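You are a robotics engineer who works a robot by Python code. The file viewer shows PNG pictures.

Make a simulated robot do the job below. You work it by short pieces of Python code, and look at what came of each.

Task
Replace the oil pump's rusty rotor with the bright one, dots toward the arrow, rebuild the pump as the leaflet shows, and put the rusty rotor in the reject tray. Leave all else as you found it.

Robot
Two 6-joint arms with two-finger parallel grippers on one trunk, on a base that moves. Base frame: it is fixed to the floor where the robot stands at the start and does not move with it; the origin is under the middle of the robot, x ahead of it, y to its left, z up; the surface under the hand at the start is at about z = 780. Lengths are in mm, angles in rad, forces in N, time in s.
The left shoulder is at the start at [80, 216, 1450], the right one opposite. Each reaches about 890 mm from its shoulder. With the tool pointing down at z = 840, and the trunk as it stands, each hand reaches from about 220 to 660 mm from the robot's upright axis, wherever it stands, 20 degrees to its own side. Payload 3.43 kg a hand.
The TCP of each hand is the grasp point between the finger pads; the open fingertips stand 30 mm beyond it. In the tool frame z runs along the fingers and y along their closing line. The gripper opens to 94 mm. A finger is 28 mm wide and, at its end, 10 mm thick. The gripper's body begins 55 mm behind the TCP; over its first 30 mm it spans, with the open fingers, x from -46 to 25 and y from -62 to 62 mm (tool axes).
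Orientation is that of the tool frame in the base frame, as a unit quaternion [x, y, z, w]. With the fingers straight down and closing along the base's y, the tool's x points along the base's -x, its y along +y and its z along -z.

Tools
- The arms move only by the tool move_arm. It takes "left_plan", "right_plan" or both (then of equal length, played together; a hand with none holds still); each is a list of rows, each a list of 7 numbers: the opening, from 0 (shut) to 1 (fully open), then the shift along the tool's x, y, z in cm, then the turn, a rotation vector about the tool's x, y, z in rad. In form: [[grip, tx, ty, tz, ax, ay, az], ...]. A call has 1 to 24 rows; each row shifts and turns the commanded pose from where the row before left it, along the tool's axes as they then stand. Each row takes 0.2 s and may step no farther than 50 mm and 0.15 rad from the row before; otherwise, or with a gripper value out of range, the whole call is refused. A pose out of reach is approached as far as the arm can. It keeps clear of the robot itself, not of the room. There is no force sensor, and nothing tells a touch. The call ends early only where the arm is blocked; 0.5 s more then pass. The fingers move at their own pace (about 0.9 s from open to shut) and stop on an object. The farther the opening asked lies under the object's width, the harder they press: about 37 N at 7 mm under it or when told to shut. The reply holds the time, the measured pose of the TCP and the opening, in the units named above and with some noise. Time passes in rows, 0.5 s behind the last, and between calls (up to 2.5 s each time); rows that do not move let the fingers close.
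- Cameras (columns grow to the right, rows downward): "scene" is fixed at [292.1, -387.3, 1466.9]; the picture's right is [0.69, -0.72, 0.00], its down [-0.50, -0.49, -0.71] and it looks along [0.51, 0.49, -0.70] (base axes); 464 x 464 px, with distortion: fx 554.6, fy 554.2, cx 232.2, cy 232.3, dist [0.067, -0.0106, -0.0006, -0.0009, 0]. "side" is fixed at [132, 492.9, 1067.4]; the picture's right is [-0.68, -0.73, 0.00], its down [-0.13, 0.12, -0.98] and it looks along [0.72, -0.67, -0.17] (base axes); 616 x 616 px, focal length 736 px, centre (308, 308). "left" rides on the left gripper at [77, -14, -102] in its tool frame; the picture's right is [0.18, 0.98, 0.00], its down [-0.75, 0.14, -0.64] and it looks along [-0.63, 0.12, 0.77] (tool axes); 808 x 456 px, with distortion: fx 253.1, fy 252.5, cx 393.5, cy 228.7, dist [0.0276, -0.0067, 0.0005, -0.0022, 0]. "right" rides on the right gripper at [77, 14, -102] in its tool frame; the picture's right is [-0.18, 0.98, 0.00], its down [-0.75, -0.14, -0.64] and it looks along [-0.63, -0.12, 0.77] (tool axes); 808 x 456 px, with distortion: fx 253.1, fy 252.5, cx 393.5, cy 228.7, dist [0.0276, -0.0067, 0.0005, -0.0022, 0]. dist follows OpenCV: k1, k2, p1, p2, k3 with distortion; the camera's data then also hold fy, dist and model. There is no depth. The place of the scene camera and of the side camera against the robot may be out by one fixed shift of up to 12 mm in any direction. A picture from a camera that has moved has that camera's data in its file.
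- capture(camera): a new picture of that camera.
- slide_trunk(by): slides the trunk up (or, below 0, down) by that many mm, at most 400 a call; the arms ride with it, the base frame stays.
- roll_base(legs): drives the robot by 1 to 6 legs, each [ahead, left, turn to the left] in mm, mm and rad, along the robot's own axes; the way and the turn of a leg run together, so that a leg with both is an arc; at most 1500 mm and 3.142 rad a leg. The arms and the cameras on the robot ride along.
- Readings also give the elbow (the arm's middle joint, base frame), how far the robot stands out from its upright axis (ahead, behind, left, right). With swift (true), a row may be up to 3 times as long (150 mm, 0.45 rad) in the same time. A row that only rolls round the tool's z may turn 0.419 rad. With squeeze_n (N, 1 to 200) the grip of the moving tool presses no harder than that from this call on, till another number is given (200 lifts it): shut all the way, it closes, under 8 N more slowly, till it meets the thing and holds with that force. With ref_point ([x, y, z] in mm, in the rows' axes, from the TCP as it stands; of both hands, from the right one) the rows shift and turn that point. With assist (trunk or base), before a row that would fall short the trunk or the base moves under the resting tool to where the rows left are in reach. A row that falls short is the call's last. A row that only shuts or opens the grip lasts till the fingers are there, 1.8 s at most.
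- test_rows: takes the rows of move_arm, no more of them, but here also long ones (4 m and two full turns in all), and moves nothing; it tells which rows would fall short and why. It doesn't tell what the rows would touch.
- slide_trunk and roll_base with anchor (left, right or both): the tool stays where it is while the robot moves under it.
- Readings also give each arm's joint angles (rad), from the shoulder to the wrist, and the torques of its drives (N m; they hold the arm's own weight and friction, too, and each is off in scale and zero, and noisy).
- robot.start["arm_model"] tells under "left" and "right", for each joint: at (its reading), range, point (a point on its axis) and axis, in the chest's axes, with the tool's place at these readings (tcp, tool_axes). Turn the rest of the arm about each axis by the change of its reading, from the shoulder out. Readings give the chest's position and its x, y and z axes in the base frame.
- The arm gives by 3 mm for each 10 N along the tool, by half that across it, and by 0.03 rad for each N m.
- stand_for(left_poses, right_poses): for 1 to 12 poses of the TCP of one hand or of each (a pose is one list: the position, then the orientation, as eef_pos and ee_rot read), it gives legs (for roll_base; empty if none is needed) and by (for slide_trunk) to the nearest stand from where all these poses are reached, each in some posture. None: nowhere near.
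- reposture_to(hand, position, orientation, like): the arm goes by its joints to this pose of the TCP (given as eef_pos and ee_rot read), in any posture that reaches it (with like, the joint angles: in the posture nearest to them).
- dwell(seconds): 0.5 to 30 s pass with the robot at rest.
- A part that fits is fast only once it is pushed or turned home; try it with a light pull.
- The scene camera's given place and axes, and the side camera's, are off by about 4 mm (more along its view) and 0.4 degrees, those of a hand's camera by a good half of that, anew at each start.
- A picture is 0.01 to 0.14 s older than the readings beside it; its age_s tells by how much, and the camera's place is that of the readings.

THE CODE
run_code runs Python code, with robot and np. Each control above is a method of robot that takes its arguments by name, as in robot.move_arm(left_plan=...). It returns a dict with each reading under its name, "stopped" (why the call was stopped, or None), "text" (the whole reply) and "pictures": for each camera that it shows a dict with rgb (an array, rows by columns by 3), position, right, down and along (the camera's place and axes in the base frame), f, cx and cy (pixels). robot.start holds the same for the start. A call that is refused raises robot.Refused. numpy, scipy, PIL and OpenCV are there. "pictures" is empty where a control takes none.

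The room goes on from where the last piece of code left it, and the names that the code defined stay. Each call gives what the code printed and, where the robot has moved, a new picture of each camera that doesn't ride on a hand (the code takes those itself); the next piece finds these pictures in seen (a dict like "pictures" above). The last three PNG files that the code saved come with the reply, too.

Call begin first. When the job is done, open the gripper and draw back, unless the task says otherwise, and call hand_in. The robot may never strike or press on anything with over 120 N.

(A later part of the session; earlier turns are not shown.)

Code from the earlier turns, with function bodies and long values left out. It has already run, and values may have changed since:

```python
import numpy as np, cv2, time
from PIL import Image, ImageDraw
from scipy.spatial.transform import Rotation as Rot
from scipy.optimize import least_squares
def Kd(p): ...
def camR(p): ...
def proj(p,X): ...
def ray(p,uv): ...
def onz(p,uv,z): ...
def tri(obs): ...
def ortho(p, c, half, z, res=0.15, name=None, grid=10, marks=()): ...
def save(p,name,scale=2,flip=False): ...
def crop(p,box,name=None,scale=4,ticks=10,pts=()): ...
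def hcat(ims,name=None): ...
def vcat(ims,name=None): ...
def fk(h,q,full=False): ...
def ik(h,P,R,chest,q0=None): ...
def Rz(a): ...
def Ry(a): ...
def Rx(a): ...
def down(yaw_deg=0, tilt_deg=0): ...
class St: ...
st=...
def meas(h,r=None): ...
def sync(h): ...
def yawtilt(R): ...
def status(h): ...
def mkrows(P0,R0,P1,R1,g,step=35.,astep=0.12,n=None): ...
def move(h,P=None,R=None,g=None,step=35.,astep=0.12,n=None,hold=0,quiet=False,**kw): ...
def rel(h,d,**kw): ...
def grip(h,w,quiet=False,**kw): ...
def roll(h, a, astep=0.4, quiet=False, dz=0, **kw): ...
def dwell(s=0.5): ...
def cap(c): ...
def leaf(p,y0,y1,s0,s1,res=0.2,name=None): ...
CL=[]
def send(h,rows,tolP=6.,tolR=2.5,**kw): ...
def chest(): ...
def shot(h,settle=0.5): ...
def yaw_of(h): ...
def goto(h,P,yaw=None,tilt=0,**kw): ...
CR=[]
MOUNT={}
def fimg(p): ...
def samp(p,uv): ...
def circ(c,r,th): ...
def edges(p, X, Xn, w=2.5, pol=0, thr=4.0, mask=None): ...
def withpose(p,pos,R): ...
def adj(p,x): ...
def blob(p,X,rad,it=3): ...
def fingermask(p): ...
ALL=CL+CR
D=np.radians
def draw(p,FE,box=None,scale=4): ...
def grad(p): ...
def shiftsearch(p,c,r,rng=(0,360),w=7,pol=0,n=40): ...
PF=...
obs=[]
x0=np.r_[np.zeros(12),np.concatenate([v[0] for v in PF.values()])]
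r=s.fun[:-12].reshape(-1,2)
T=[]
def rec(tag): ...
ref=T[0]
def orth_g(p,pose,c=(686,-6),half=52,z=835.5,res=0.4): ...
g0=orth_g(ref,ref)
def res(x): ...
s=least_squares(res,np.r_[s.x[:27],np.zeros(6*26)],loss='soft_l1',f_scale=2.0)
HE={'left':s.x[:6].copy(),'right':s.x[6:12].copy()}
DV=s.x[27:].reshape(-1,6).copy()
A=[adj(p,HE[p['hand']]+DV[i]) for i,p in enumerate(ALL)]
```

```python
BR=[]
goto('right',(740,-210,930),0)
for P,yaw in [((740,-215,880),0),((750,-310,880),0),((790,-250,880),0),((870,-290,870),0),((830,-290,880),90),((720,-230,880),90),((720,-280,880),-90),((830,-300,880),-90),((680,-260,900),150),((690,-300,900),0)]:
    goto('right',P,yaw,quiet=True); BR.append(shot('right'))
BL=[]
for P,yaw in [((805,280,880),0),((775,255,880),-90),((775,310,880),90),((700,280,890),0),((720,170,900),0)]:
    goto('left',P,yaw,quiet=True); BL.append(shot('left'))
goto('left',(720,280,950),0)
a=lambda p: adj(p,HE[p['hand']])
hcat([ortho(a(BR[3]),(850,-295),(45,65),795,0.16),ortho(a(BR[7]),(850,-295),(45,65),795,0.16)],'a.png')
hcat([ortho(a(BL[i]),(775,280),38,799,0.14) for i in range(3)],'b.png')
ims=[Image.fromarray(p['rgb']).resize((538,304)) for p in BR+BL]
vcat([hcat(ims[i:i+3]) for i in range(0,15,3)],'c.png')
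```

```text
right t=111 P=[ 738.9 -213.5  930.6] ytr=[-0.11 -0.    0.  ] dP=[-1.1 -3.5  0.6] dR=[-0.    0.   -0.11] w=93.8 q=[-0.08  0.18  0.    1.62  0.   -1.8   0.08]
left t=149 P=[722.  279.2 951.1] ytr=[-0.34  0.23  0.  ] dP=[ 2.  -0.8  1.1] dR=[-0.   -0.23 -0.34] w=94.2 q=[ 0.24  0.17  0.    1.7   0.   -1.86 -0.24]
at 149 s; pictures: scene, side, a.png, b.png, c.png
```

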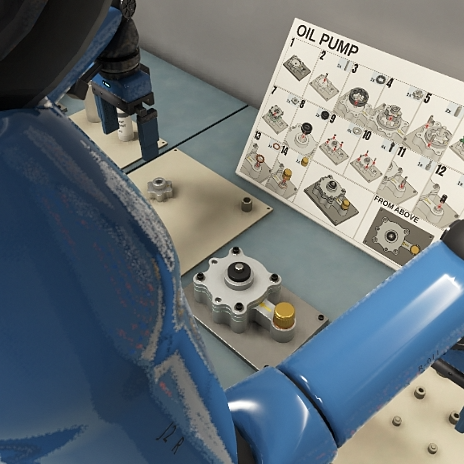

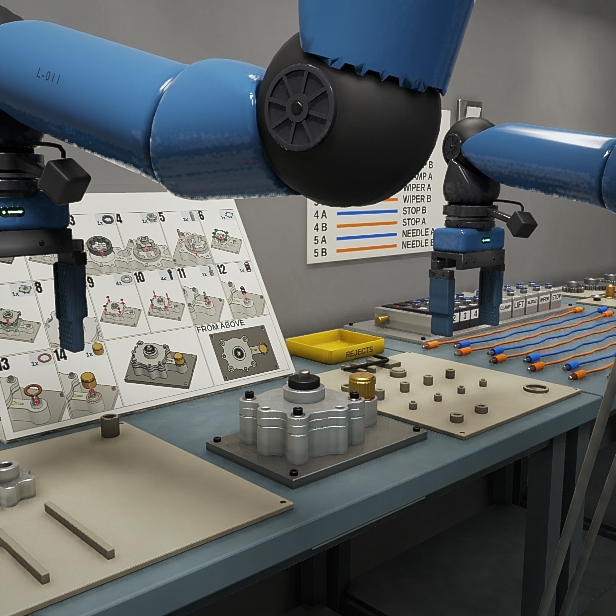

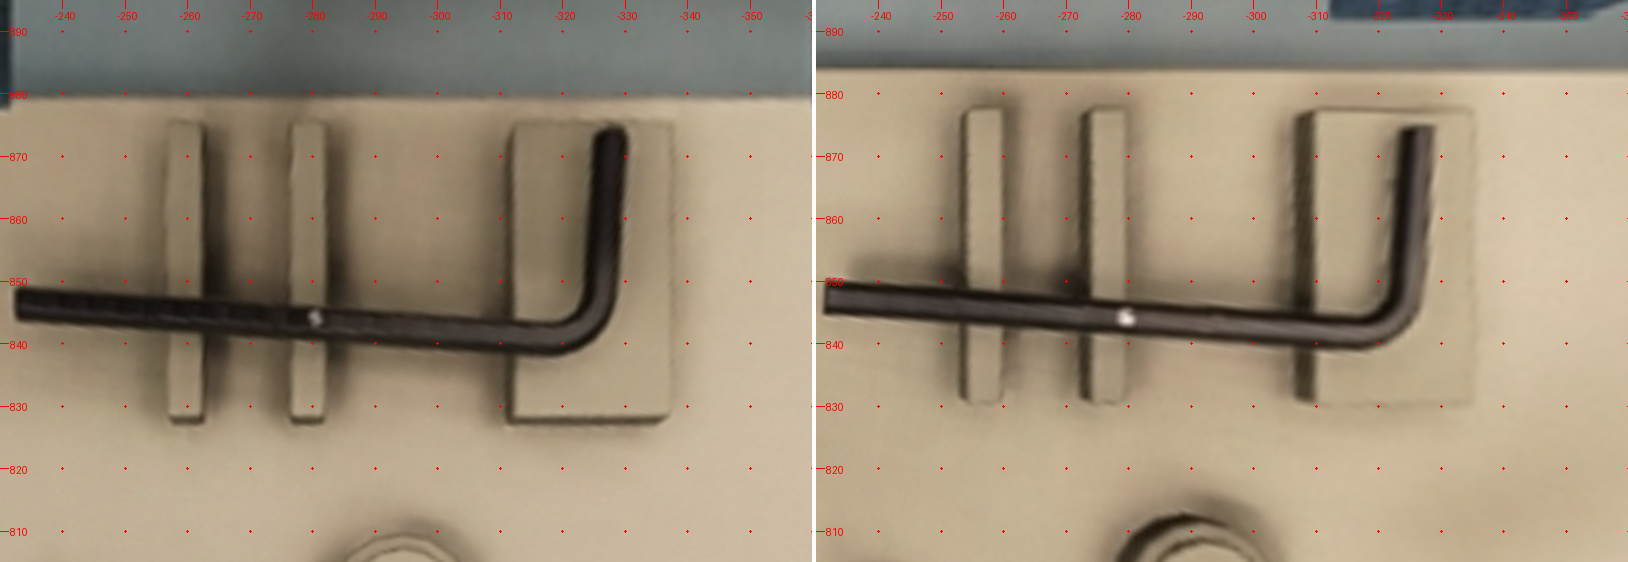

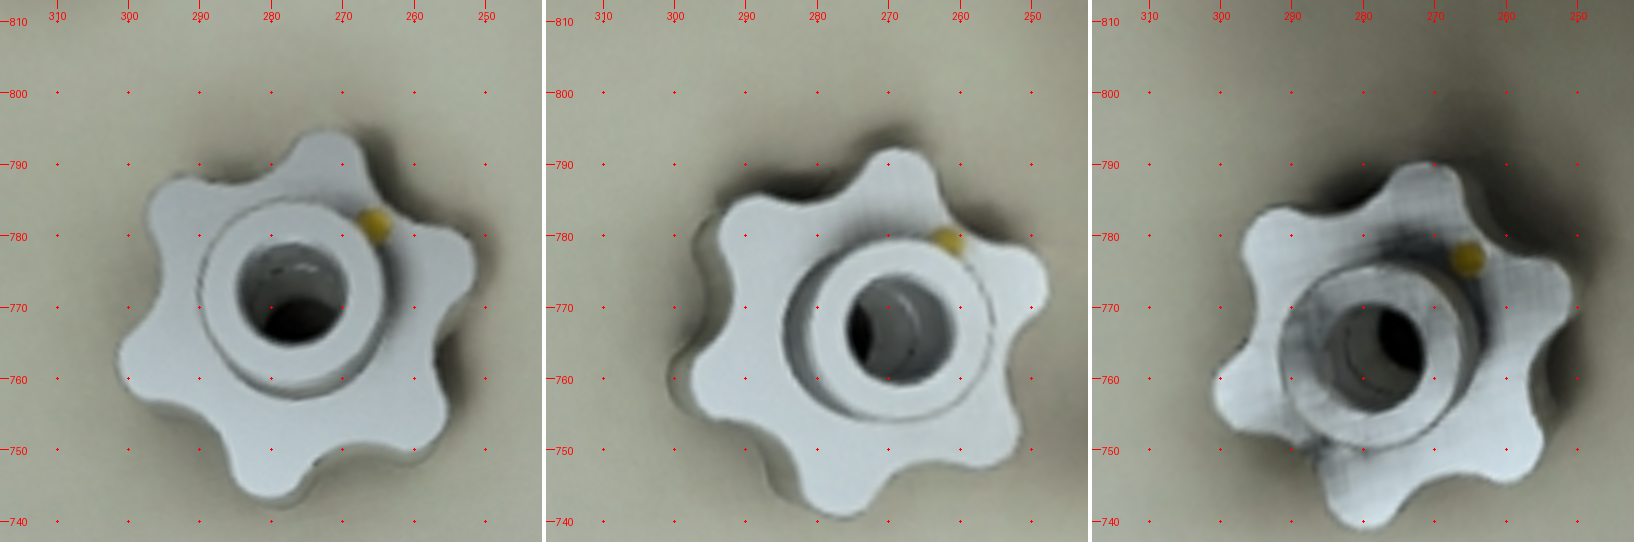

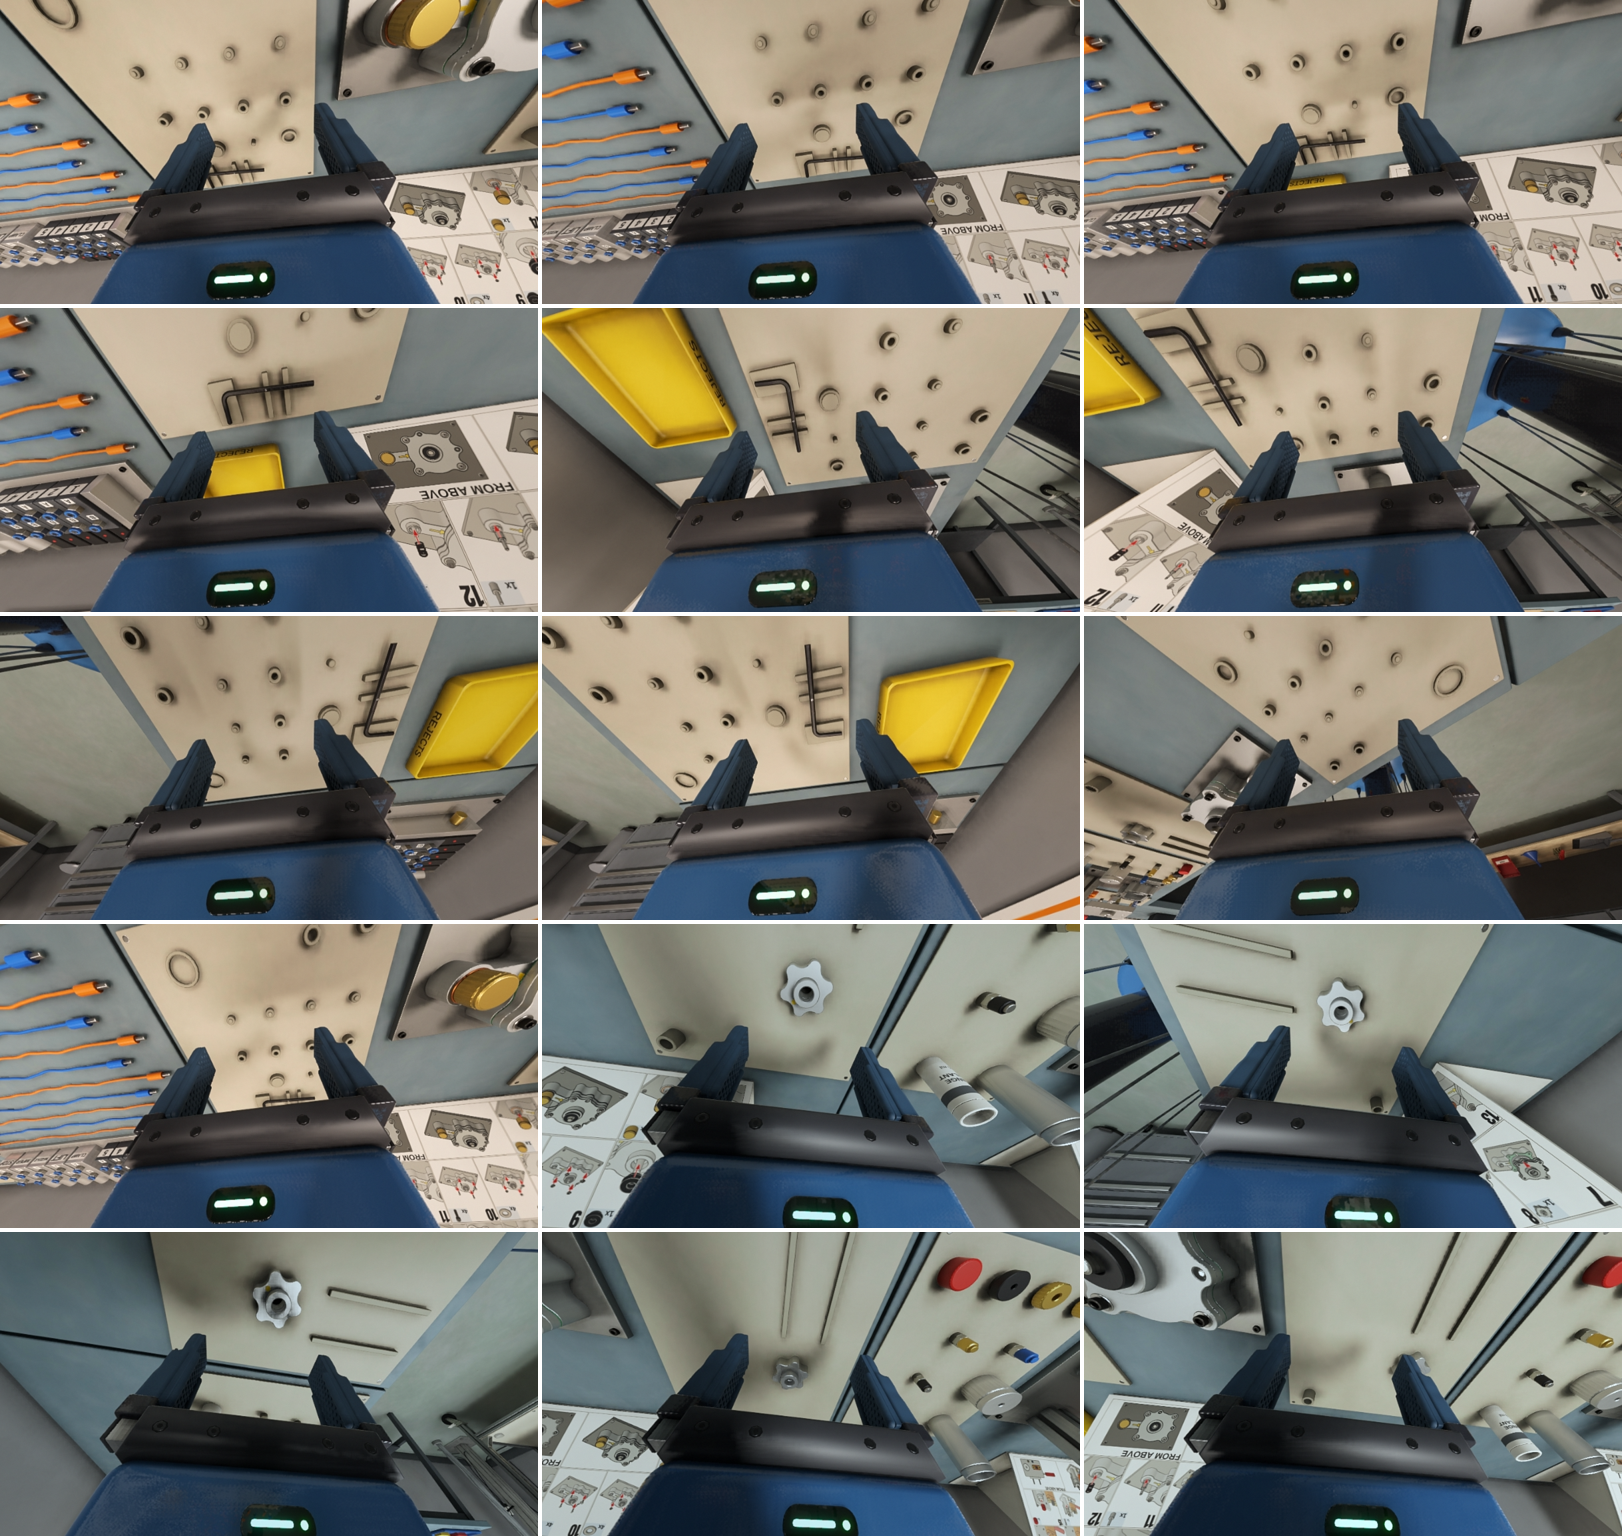

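```python
lib5 = r'''
D=np.radians
def fingermask(p):
    f=np.asarray(p['rgb']).astype(float); f=cv2.GaussianBlur(f,(0,0),1)
    m=((f[...,2]>f[...,0]*1.55+3)&(f[...,0]<55)).astype(np.uint8)
    m=cv2.morphologyEx(m,cv2.MORPH_OPEN,np.ones((2,2),np.uint8))
    m[255:,170:640]=1
    m=cv2.dilate(m,np.ones((9,9),np.uint8))
    return m
def fpts(f,t,par=None):
    a=f['par'] if par is None else par
    if f['type']=='c': return circ(a[:3],a[3],t)
    if f['type']=='x': return np.stack([t,np.full(len(t),a[0])+a[2]*(t-700)/1000,np.full(len(t),a[1])],1)
    if f['type']=='y': return np.stack([np.full(len(t),a[0])+a[2]*t/1000,t,np.full(len(t),a[1])],1)
def fts(f):
    if f['type']=='c':
        a,b=f.get('rng',(0,360)); n=int(np.clip(D(b-a)*f['par'][3]/1.2,10,40)); return D(np.linspace(a,b,n,endpoint=False))
    a,b=f['rng']; return np.linspace(a,b,int(abs(b-a)/5))
def visible(p,X,occ):
    ok=np.ones(len(X),bool); C=p['position']
    ok&=((X-C)@camR(p)[:,2])>0.42*np.linalg.norm(X-C,axis=1)
    for cx,cy,r,zt in occ:
        m=X[:,2]<zt-1.5
        t1=np.clip((zt-X[:,2])/(C[2]-X[:,2]),0,1); d=(C[:2]-X[:,:2]); e=np.array([cx,cy])-X[:,:2]
        t=np.clip((d*e).sum(1)/(d*d).sum(1),0,t1)
        ok&=~(m&(np.linalg.norm(e-t[:,None]*d,axis=1)<r))
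    return ok
def collect(p,FS,occ,w):
    if '_mask' not in p: p['_mask']=fingermask(p) if p['rgb'].shape[1]==808 else np.zeros(p['rgb'].shape[:2],np.uint8)
    M=p['_mask']; H,W=M.shape; out=[]
    for k,f in FS.items():
        t=fts(f); X=fpts(f,t); v=visible(p,X,occ)
        if f.get('far'):
            nrm=X[:,:2]-np.array(f['par'][:2]); nrm/=np.linalg.norm(nrm,axis=1,keepdims=True)
            dd=(p['position']-X); v&=((nrm*dd[:,:2]).sum(1)/dd[:,2]*f['far'])<0.03
        if v.sum()<4: continue
        t=t[v]; X=X[v]; Xn=fpts(f,t+(0.01 if f['type']=='c' else 0.1))
        uv,n,ok,s=edges(p,X,Xn,w,f.get('pol',0),f.get('thr',4.),lambda a: M[np.clip(a[:,1].astype(int),0,H-1),np.clip(a[:,0].astype(int),0,W-1)]==0)
        if ok.sum()>=4: out.append((k,t[ok],uv[ok],n[ok]))
    return out
def locate(p,FS,occ,ws=(4,2.5,1.5,1.2),sp=1.5,sr=0.3,verbose=False):
    x=np.zeros(6); q=p; fimg(p)
    for w in ws:
        q=adj(p,x); E=collect(q,FS,occ,w)
        if '_mask' in q: p['_mask']=q['_mask']
        if not E: break
        X=np.concatenate([fpts(FS[k],t) for k,t,uv,n in E]); U=np.concatenate([e[2] for e in E]); N=np.concatenate([e[3] for e in E])
        sc=0.25*w
        def res(x):
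            r=((proj(adj(p,x),X)-U)*N).sum(1)/sc
            return np.r_[np.sign(r)*np.sqrt(np.log1p(r*r))*sc/0.5,x/np.array([sp]*3+[sr]*3)]
        x=least_squares(res,x).x
    q=adj(p,x); r=((proj(q,X)-U)*N).sum(1); q['fit']=(len(r),round(float(np.median(np.abs(r))),3)); q['dx']=x
    if verbose: print('locate',x,q['fit'])
    return q
def bundle(PS,FS,occ,HE,DV,ws,free=None,fixhe=False,sp=0.8,sr=0.25):
    from scipy.sparse import lil_matrix
    keys=[k for k in FS if free is None or k in free]; 
    for p in PS: fimg(p)
    for w in ws:
        off={}; n=12+6*len(PS)
        for k in keys: off[k]=n; n+=len(FS[k]['par'])
        x=np.r_[HE['left'],HE['right'],DV.ravel(),np.concatenate([FS[k]['par'] for k in keys])]; x00=x.copy()
        hi=lambda p: 0 if p['hand']=='left' else 6
        Es=[]
        for i,p in enumerate(PS):
            q=adj(p,HE[p['hand']]+DV[i]); Es.append(collect(q,FS,occ,w)); p['_mask']=q['_mask']
        for it in range(4):
            Hm=np.zeros((n,n)); g=np.zeros(n); allr=[]; per={k:[] for k in FS}
            for i,p in enumerate(PS):
                xv=x[hi(p):hi(p)+6]+x[12+6*i:18+6*i]; q=adj(p,xv); qs=[adj(p,xv+1e-3*np.eye(6)[j]) for j in range(6)]
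                for k,t,uv,nn in Es[i]:
                    f=FS[k]; par=x[off[k]:off[k]+len(f['par'])] if k in off else np.array(f['par']); X=fpts(f,t,par)
                    r=((proj(q,X)-uv)*nn).sum(1); Jv=np.stack([(((proj(qq,X)-uv)*nn).sum(1)-r)/1e-3 for qq in qs],1)
                    J=[Jv,Jv]; idx=list(range(hi(p),hi(p)+6))+list(range(12+6*i,18+6*i))
                    if k in off:
                        J.append(np.stack([(((proj(q,fpts(f,t,par+1e-3*np.eye(len(par))[j]))-uv)*nn).sum(1)-r)/1e-3 for j in range(len(par))],1)); idx+=list(range(off[k],off[k]+len(par)))
                    J=np.concatenate(J,1); wt=1/(1+(r/(0.25*w))**2)/0.6**2
                    Hm[np.ix_(idx,idx)]+=J.T@(J*wt[:,None]); g[idx]+=J.T@(wt*r); allr.append(r); per[k].append(r)
            pw=np.r_[np.array([1/2.5**2]*3+[1/0.8**2]*3).tolist()*2,np.tile([1/sp**2]*3+[1/sr**2]*3,len(PS)),np.full(n-12-6*len(PS),1/3.**2)]
            pm=x00.copy(); pm[12:12+6*len(PS)]=0
            if fixhe: pw[:12]=1e6
            else: pm[:12]=0
            x=x-np.linalg.solve(Hm+np.diag(pw),g+pw*(x-pm))
        HE['left']=x[:6].copy(); HE['right']=x[6:12].copy(); DV[:]=x[12:12+6*len(PS)].reshape(-1,6)
        for k in keys: FS[k]['par']=x[off[k]:off[k]+len(FS[k]['par'])].copy()
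    for k in FS:
        if per[k] and k in keys: r=np.concatenate(per[k]); print('%-8s'%k,FS[k]['par'],len(r),'%.2f'%np.median(np.abs(r)))
    print('HE',HE,'DV std',DV.std(0))
def overlay(p,FS,occ,box=None,scale=4,name=None):
    pts=[]
    for f in FS.values():
        X=fpts(f,fts(f)); X=X[visible(p,X,occ)]
        if len(X): pts.append(proj(p,X))
    pts=np.concatenate(pts)
    if box is None: box=(0,0,808,270)
    return crop(p,box,name,scale=scale,pts=pts,ticks=0)
'''
open('lib5.py','w').write(lib5); exec(lib5)
C=lambda x,y,z,r,**k: dict(type='c',par=np.array([x,y,z,r],float),**k)
Lx=lambda y,z,a,b,**k: dict(type='x',par=np.array([y,z,0.]),rng=(a,b),**k)
Ly=lambda x,z,a,b,**k: dict(type='y',par=np.array([x,z,0.]),rng=(a,b),**k)
FS={'d1':C(685.3,44.3,837,4.6),'d2':C(637.3,-12.5,837,4.6),
'l1':C(723,35,837,10,rng=(-20,110)),'l2':C(723,-44.5,837,10,rng=(-110,20)),'l3':C(648,35,837,10,rng=(70,200)),'l4':C(648,-44.5,837,10,rng=(160,290)),
'ld1':C(685.3,44.3,837,9,rng=(40,140)),'ld2':C(637.3,-12.5,837,9,rng=(140,240)),'rim':C(685.3,-5,837,47,rng=(-22,22)),
'seal':C(685.3,-7.8,857,16,far=1),'cap':C(685.2,-96.3,846,13.5,far=1),
'pN':Ly(615.3,790,-125,65),'pF':Ly(755.3,790,-125,65),'pL':Lx(70,790,620,750),'pR':Lx(-130,790,620,750),
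'rbL':Lx(-157,783,600,880),'rbR':Lx(-429,783,600,880),'rbN':Ly(587,783,-420,-165),'rbF':Ly(887,783,-420,-165),
'lbR':Lx(97,783,600,880),'lbL':Lx(369,783,600,880),'lbN':Ly(587,783,105,360),'lbF':Ly(887,783,105,360)}
for i in range(4): FS['t%d'%i]=C(741,-191-51*i,795,3.3)
for i in range(2): FS['dh%d'%i]=C(620,-191-51*i,791,4.3)
OCC=[(685,-5,50,837),(723,35,12,837),(723,-45,12,837),(648,35,12,837),(648,-45,12,837),(685,44,11,837),(637,-12,11,837),(685,-96,17,847),(685,-70,16,822),(685,-8,22,849),(685,-8,17,857),(723,35,5.5,845),(723,-45,5.5,845),(648,35,5.5,845),(648,-45,5.5,845)]
PS=CL+CR+BR+BL; DVa=np.zeros((len(PS),6)); DVa[:26]=DV
vcat([overlay(adj(PS[i],HE[PS[i]['hand']]+DVa[i]),FS,OCC,scale=2) for i in (1,14,26)],'a.png')
```

```text
at 149 s; pictures: a.png
```

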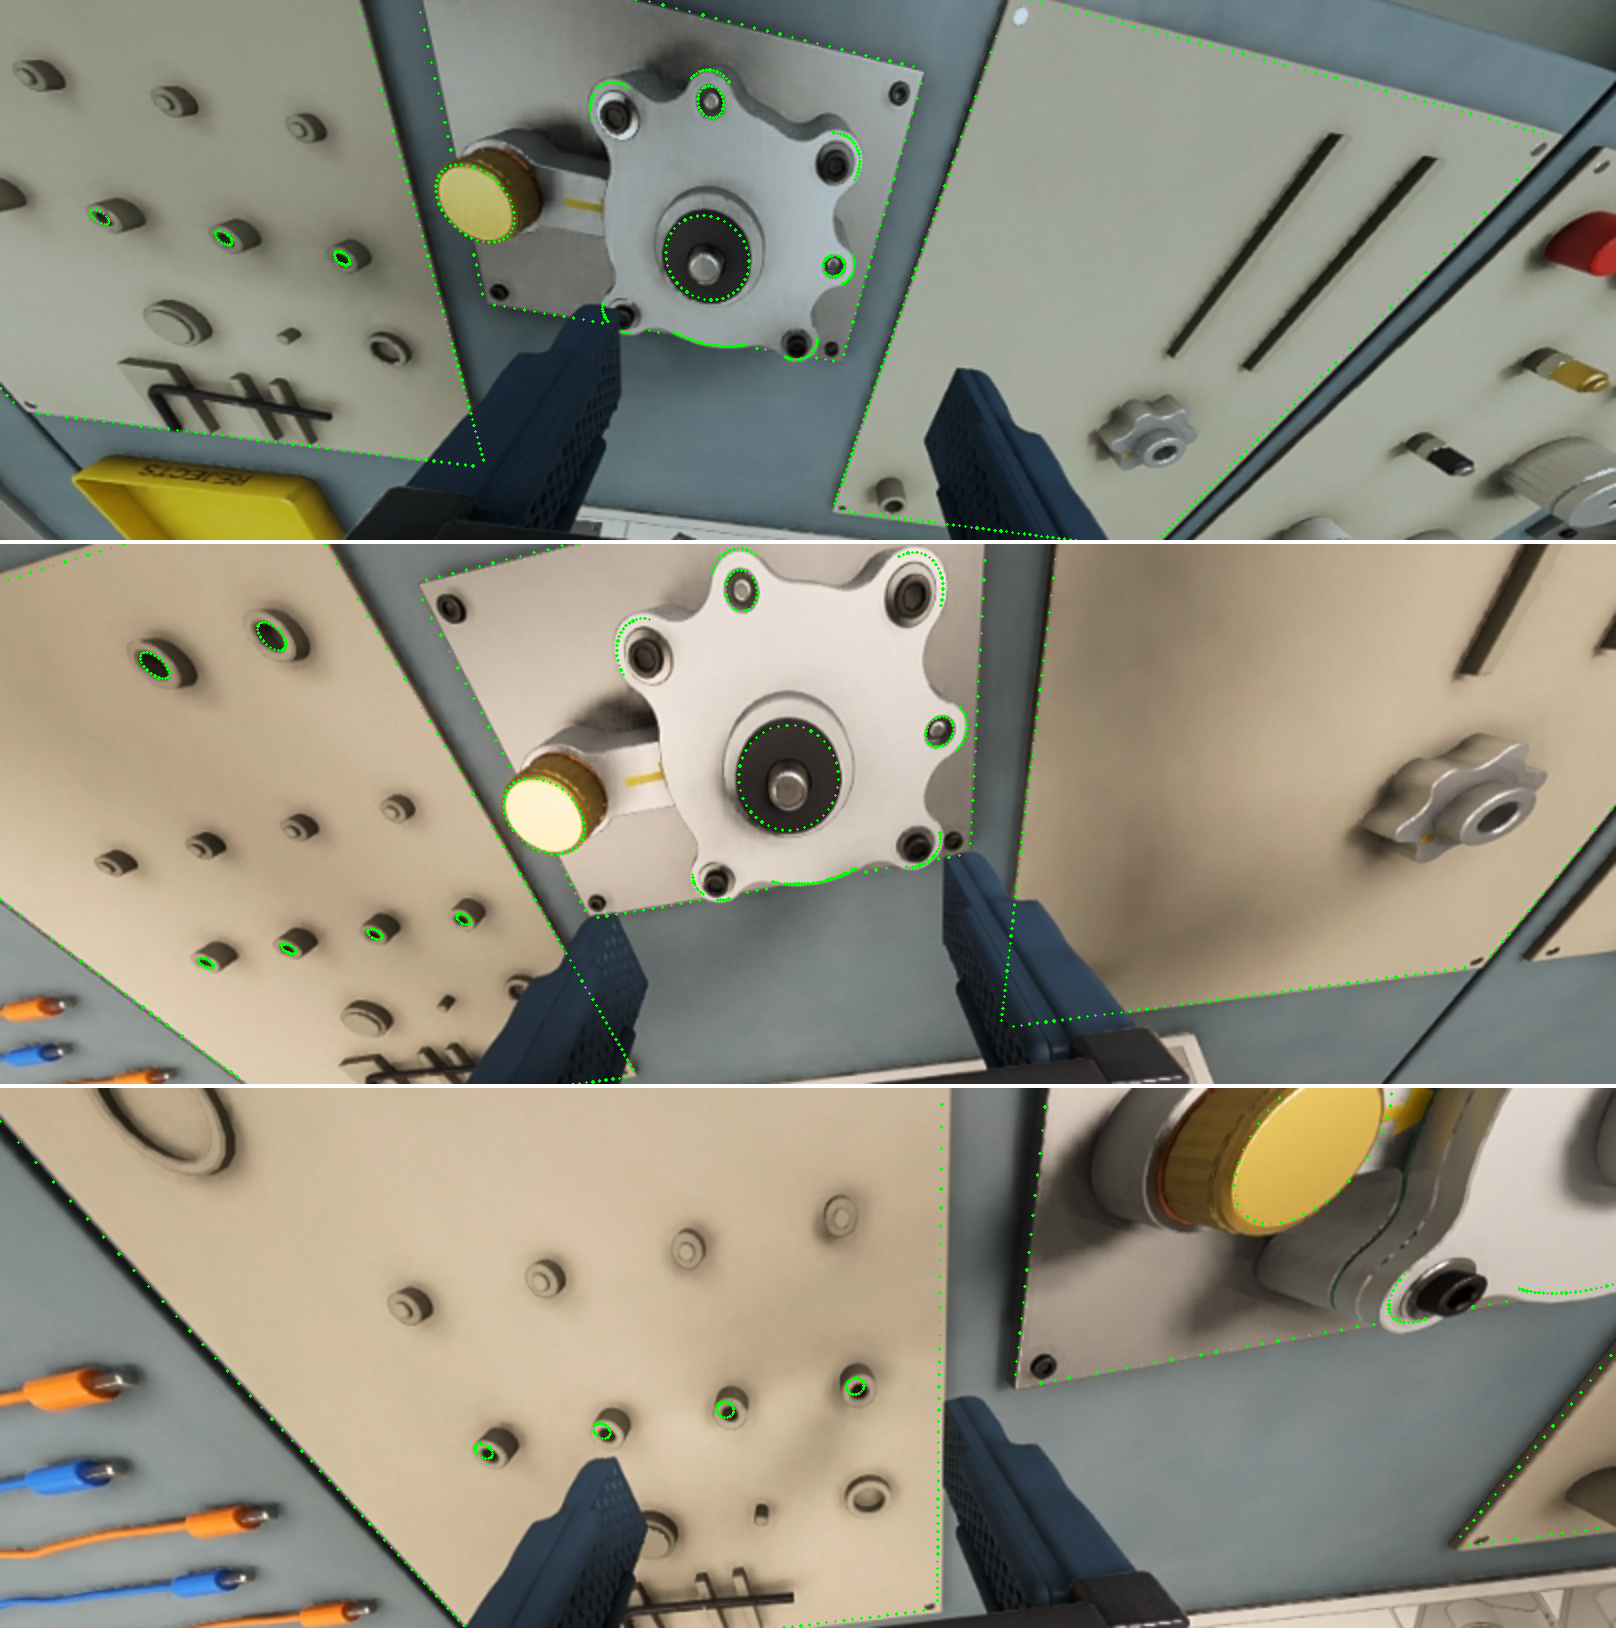

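```python
t0=time.time()
bundle(PS,FS,OCC,HE,DVa,(4,4,3,2.5,2,1.5,1.2))
print(time.time()-t0)
print(DVa)
```

```text
d1       [685.06  44.58 835.85   4.72] 534 0.14
d2       [637.   -12.51 836.01   4.76] 528 0.14
l2       [723.32 -44.54 836.13  10.68] 514 0.15
l3       [650.87  31.36 839.01  12.75] 226 0.54
ld1      [685.09  44.32 836.8    8.75] 252 0.14
ld2      [637.34 -12.59 837.01   8.63] 251 0.13
rim      [685.57  -4.48 836.03  47.46] 851 0.14
seal     [685.24  -7.83 857.88  16.88] 675 0.11
cap      [685.13 -96.52 845.55  12.86] 463 0.19
pN       [615.45 788.63  -1.76] 463 0.09
pF       [754.65 788.69  -2.08] 764 0.10
pL       [ 70.03 788.75   1.48] 387 0.09
pR       [-129.23  788.75    0.29] 391 0.10
rbL      [-155.    784.77    0.61] 983 0.09
rbR      [-430.59  781.61    0.82] 452 0.10
rbN      [585.23 784.73  -1.03] 488 0.06
rbF      [885.19 784.57  -0.96] 618 0.09
lbR      [ 95.69 784.91   0.55] 993 0.08
lbL      [368.24 783.47  -0.08] 515 0.05
lbN      [585.3  784.55  -1.09] 409 0.07
lbF      [884.93 785.14  -1.83] 466 0.08
t0       [ 740.4  -190.17  797.39    2.76] 256 0.16
t1       [ 740.33 -239.77  797.86    2.87] 272 0.17
t2       [ 740.38 -289.87  797.78    2.86] 223 0.17
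t3       [ 740.29 -339.66  798.13    2.88] 188 0.17
dh0      [ 620.24 -189.84  793.65    4.26] 362 0.12
dh1      [ 620.31 -239.87  793.72    4.26] 280 0.14
HE {'left': array([ 0.71, -2.51,  1.44, -0.4 , -0.18,  0.32]), 'right': array([ 0.99, -2.05, -2.71, -0.49,  0.43, -0.16])} DV std [0.75 0.71 0.74 0.12 0.14 0.17]
67.16109490394592
[[ 0.41 -0.26  0.32  0.05  0.1  -0.09]
 [ 0.11  0.77  0.14 -0.05  0.05  0.19]
 [ 0.61  0.47  0.51  0.08 -0.21  0.23]
 [ 0.2  -1.29  0.12  0.15 -0.13 -0.09]
 [ 0.04 -0.31 -1.51 -0.04  0.07  0.24]
 [-0.28 -0.31 -1.41 -0.05 -0.12  0.1 ]
 [ 0.3  -0.57 -0.39 -0.04  0.24  0.07]
 [-0.04  1.62 -0.47 -0.26  0.12 -0.06]
 [-0.49  0.47  1.19 -0.09 -0.07 -0.15]
 [-0.31 -0.02 -0.16 -0.01 -0.01 -0.1 ]
 [-0.62  0.68  0.58 -0.2  -0.14 -0.05]
 [ 0.39  0.64  0.11 -0.25  0.15  0.17]
 [ 0.38  0.22  0.04  0.24  0.03  0.03]
 [-1.12 -0.56 -0.58 -0.09 -0.12 -0.09]
 [-0.78 -0.68 -0.36  0.04 -0.   -0.29]
 [-0.26 -0.2  -0.01 -0.21 -0.07  0.03]
 [ 0.34  0.29  0.18 -0.04  0.1  -0.06]
 [ 0.86  0.55 -0.4   0.13 -0.05  0.21]
 [ 1.34  1.3   0.56  0.2   0.04 -0.  ]
 [-0.69  0.69  0.55 -0.16 -0.04 -0.06]
 [-0.97 -0.92 -0.98 -0.11 -0.02  0.11]
 [ 0.72 -0.45  0.11 -0.06  0.06  0.03]
 [ 1.03 -0.02  0.17  0.06 -0.02 -0.2 ]
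 [ 0.39 -0.23 -0.22 -0.16  0.18 -0.06]
 [ 0.17 -0.42  0.1  -0.08  0.22 -0.18]
 [ 0.26 -0.13  0.11  0.12 -0.28  0.4 ]
 [ 0.23 -0.84 -1.05  0.01 -0.29 -0.31]
 [-0.1  -0.25  1.16 -0.02  0.21  0.02]
 [-1.38  0.48 -0.13  0.11 -0.28 -0.09]
 [-0.03  0.93  0.88 -0.09  0.02 -0.03]
 [ 0.2   1.66  1.38 -0.1   0.01  0.14]
 [ 1.08 -0.99 -1.1   0.02  0.05  0.14]
 [ 0.39  0.65 -0.25  0.02  0.09 -0.14]
 [-0.42 -0.74 -0.94  0.14  0.08 -0.16]
 [-0.29 -0.54  0.39  0.23  0.14  0.5 ]
 [-0.89  0.22  0.17 -0.02  0.02  0.1 ]
 [ 1.35 -0.28 -1.14  0.08  0.11  0.04]
 [ 0.71 -0.29  0.55  0.08  0.21 -0.03]
 [-1.46 -1.01 -0.36  0.09 -0.16 -0.12]
 [-2.02 -0.94  1.95  0.07 -0.19 -0.26]
 [ 0.79  0.14  0.08  0.09 -0.1  -0.09]]
at 149 s; pictures: none, as the robot has not moved
```

```python
OCC=[(685,-5,50,835),(723,35,12,835),(723,-45,12,835),(648,35,12,835),(648,-45,12,835),(685,44,11,835),(637,-12,11,835),(685,-96,17,845),(685,-70,16,822),(685,-8,22,849),(685,-8,17,857),(723,35,5.5,842),(723,-45,5.5,842),(647,35,5.5,842),(647,-45,5.5,842)]
FS['l1']=C(723.3,35.3,836,10.7,rng=(-20,110)); FS['l3']=C(647,35.3,836,10.7,rng=(70,200)); FS['l4']=C(647,-44.5,836,10.7,rng=(160,290))
FS['ld1']['par'][2]=836; FS['ld2']['par'][2]=836; FS['ld1']['par'][3]=9; FS['ld2']['par'][3]=9
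SC={1:(723.3,35.3),2:(723.3,-44.5),3:(647,35.3),4:(647,-44.5)}
for k,(x,y) in SC.items():
    FS['h%d'%k]=C(x,y,844,4.8,far=1); FS['w%d'%k]=C(x,y,837.5,7.2,far=1)
FS['boss']=C(685.2,-7.8,848,21.5,far=1); FS['shaft']=C(685.2,-7.8,866,5.5,far=1)
bundle(PS,FS,OCC,HE,DVa,(1.5,1.2,1.0))
A=[adj(p,HE[p['hand']]+DVa[i]) for i,p in enumerate(PS)]
i=26; u=proj(A[i],(723.3,-44.5,840))[0]
overlay(A[i],FS,OCC,(u[0]-50,u[1]-40,u[0]+50,u[1]+40),14,'a.png')
```

```text
d1       [685.03  44.61 835.99   4.72] 535 0.15
d2       [636.98 -12.49 836.18   4.76] 527 0.13
l1       [722.91  35.4  836.83  10.76] 455 0.16
l2       [723.34 -44.53 836.17  10.67] 533 0.16
l3       [647.12  35.42 837.28  10.46] 330 0.17
l4       [647.17 -44.47 837.04  10.48] 341 0.12
ld1      [685.07  44.39 836.95   8.7 ] 250 0.12
ld2      [637.3  -12.57 837.17   8.62] 251 0.12
rim      [685.51  -4.44 836.15  47.5 ] 852 0.15
seal     [685.22  -7.81 858.01  16.88] 677 0.11
cap      [685.13 -96.56 845.55  12.89] 464 0.19
pN       [615.44 788.83  -1.73] 478 0.09
pF       [754.63 788.81  -2.17] 781 0.10
pL       [ 70.08 788.87   1.77] 407 0.11
pR       [-129.24  788.84    0.49] 396 0.11
rbL      [-155.01  784.85    1.  ] 987 0.08
rbR      [-430.15  781.9     0.51] 438 0.11
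rbN      [585.3  785.04  -0.96] 488 0.07
rbF      [885.06 784.84  -0.93] 618 0.08
lbR      [ 95.73 785.03   0.53] 991 0.08
lbL      [368.1  783.81  -0.  ] 515 0.05
lbN      [585.3  784.71  -1.31] 410 0.06
lbF      [885.07 785.11  -1.84] 467 0.07
t0       [ 740.29 -189.74  798.      2.85] 304 0.14
t1       [ 740.34 -239.73  797.98    2.89] 294 0.16
t2       [ 740.34 -289.66  798.08    2.92] 255 0.17
t3       [ 740.31 -339.54  798.27    2.88] 190 0.17
dh0      [ 620.27 -189.75  793.92    4.26] 369 0.12
dh1      [ 620.35 -239.72  794.03    4.3 ] 303 0.14
h1       [723.25  35.46 842.76   4.92] 359 0.18
w1       [723.25  35.52 836.57   7.44] 424 0.23
h2       [723.16 -44.57 843.49   4.81] 395 0.17
w2       [723.06 -44.66 837.53   7.44] 483 0.23
h3       [647.06  35.5  842.71   4.88] 248 0.24
w3       [647.02  35.54 837.14   7.5 ] 243 0.27
h4       [647.18 -44.62 843.03   4.85] 290 0.16
w4       [647.17 -44.57 837.02   7.53] 334 0.21
boss     [685.26  -7.87 848.38  21.24] 518 0.20
shaft    [685.5   -7.76 865.63   5.81] 429 0.19
HE {'left': array([ 0.65, -2.43,  1.33, -0.41, -0.14,  0.32]), 'right': array([ 1.  , -1.98, -2.83, -0.5 ,  0.46, -0.17])} DV std [0.76 0.72 0.75 0.12 0.14 0.16]
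at 149 s; pictures: a.png
```

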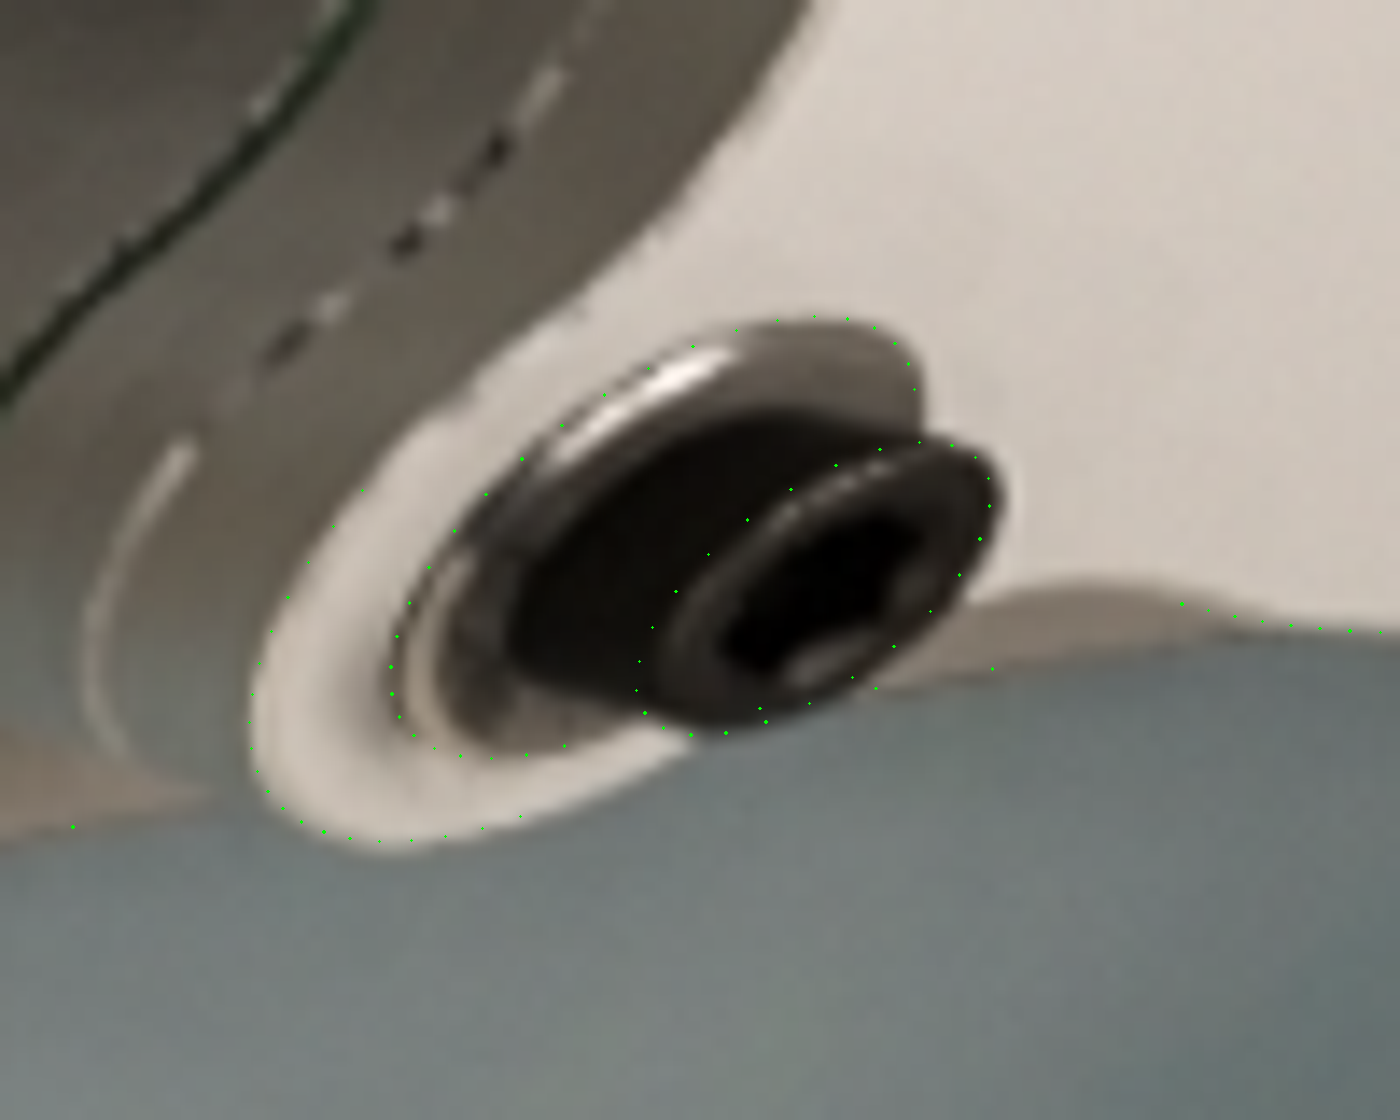

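```python
for h in ('left','right'):
    Cc=[p for p in PS+T[::3] if p['hand']==h]
    Rs=[p['tcp'][1].T@camR(p) for p in Cc]; ts=[p['tcp'][1].T@(p['position']-p['tcp'][0]) for p in Cc]
    print(h,np.mean(ts,0),np.round(Rot.from_matrix(Rs).mean().as_matrix(),4))
    MOUNT[h]=(np.array([77,-14 if h=='left' else 14,-102.]),Rot.from_matrix(Rs).mean().as_matrix())
lib6=r'''
def camtool(h):
    t,R=MOUNT[h]; x=HE[h]; return t+R@x[:3], R@Rot.from_rotvec(x[3:6]/200).as_matrix()
def tool_from(q):
    t,R=camtool(q['hand']); Rt=camR(q)@R.T; return q['position']-Rt@t,Rt
def incam(p):
    # the picture with its camera placed in the tool frame
    t,R=camtool(p['hand']); return withpose(p,t,R)
def look(h,settle=0.5,F=None,**kw):
    p=shot(h,settle); p['cmd']=st.cmd[h]
    q=locate(adj(p,HE[h]),FS if F is None else F,OCC,**kw); q['T']=tool_from(q); return q
def rep(q):
    P,R=q['T']; return 'vis %s ytr %s  vis-cmd %s fit %s dx %s'%(P,yawtilt(R),P-q['cmd'][0],q['fit'],q['dx'])
def servo(h,P,R=None,tol=0.3,it=4,F=None,verbose=True,useZ=True):
    P=np.array(P,float); R=st.cmd[h][1] if R is None else R
    move(h,P,R,quiet=True)
    for i in range(it):
        q=look(h,F=F); Pv,Rv=q['T']; e=Pv-P
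        if not useZ: e[2]=0
        eR=np.degrees(Rot.from_matrix(Rv@R.T).magnitude())
        if (np.abs(e).max()<tol and eR<0.3) or i==it-1: break
        if np.abs(e).max()>5 or eR>1.5: print('odd',rep(q)); raise RuntimeError('odd locate')
        g=1.0 if i==0 else 0.8
        st.cmd[h]=(P+g*e,Rv if eR>0.15 else R); move(h,P,R,quiet=True)
    if verbose: print('servo',h,i,'err',Pv-P,'eR %.2f'%eR,q['fit'])
    return q
'''
open('lib6.py','w').write(lib6); exec(lib6)
grip('right',20)
q=servo('right',(670,-290,830),down(0))
for z in (820,818,817,816,815,814,813,812):
    move('right',(670,-290,z),quiet=True); q=look('right'); print(z,rep(q),np.array(st.last['right_joint torques']))
    if q['T'][0][2]-z>1.6: break
save(q,'a.png')
move('right',(670,-290,840))
```

```text
left [  76.72  -14.38 -102.51] [[ 0.18 -0.75 -0.63]
 [ 0.98  0.14  0.12]
 [ 0.   -0.64  0.77]]
right [  77.01   14.99 -102.25] [[-0.18 -0.75 -0.63]
 [ 0.98 -0.14 -0.12]
 [ 0.   -0.64  0.77]]
right t=150 P=[ 691.6 -301.6  898.2] ytr=[ 0.11 -0.23 -0.11] dP=[ 1.6 -1.6 -1.8] dR=[-0.11  0.23  0.11] w=20.1 q=[ 0.14  0.05  0.    1.68 -0.   -1.74 -0.15]
servo right 3 err [-0.45  0.69 -0.45] eR 0.16 (167, 0.122)
820 vis [ 669.5  -289.24  820.34] ytr [-0.12  0.11  0.06]  vis-cmd [-0.5   0.76  0.34] fit (148, 0.142) dx [-0.84  0.41 -0.98 -0.03 -0.42 -0.46] [-0.03  8.36 -0.12  9.67  0.01 -0.02  0.17]
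818 vis [ 669.53 -289.2   818.47] ytr [-0.11  0.06  0.05]  vis-cmd [-0.47  0.8   0.47] fit (153, 0.124) dx [-1.09  0.27  0.23 -0.22 -0.48 -0.46] [ 0.24  8.56 -0.33  9.48  0.01 -0.02  0.16]
817 vis [ 669.68 -289.18  817.23] ytr [-0.12  0.12  0.03]  vis-cmd [-0.32  0.82  0.23] fit (151, 0.132) dx [-0.9  -0.17  0.93 -0.   -0.38 -0.44] [ 0.13  8.75 -0.03  9.53  0.    0.    0.16]
816 vis [ 668.75 -289.18  816.2 ] ytr [-0.11  0.04  0.02]  vis-cmd [-1.25  0.82  0.2 ] fit (146, 0.126) dx [-0.66  0.46  0.45 -0.11 -0.38 -0.24] [ 0.11  8.98 -0.1   8.9   0.06  0.06  0.17]
815 vis [ 668.75 -289.15  816.19] ytr [-0.11  0.02  0.02]  vis-cmd [-1.25  0.85  1.19] fit (150, 0.13) dx [-0.62  0.5   0.46 -0.07 -0.4  -0.28] [ 0.08  8.77 -0.21  9.12  0.04  0.08  0.15]
814 vis [ 668.77 -289.11  816.16] ytr [-0.12  0.   -0.06]  vis-cmd [-1.23  0.89  2.16] fit (149, 0.113) dx [-0.63  0.44  0.45 -0.12 -0.42 -0.31] [-0.11  8.42 -0.24  8.37  0.05  0.2   0.16]
right t=161 P=[ 667.9 -292.1  840.1] ytr=[-0.11  0.11  0.11] dP=[-2.1 -2.1  0.1] dR=[ 0.11 -0.11 -0.11] w=20.1 q=[ 0.12 -0.01  0.    1.56  0.   -1.55 -0.13]
at 161 s; pictures: scene, side, a.png
```

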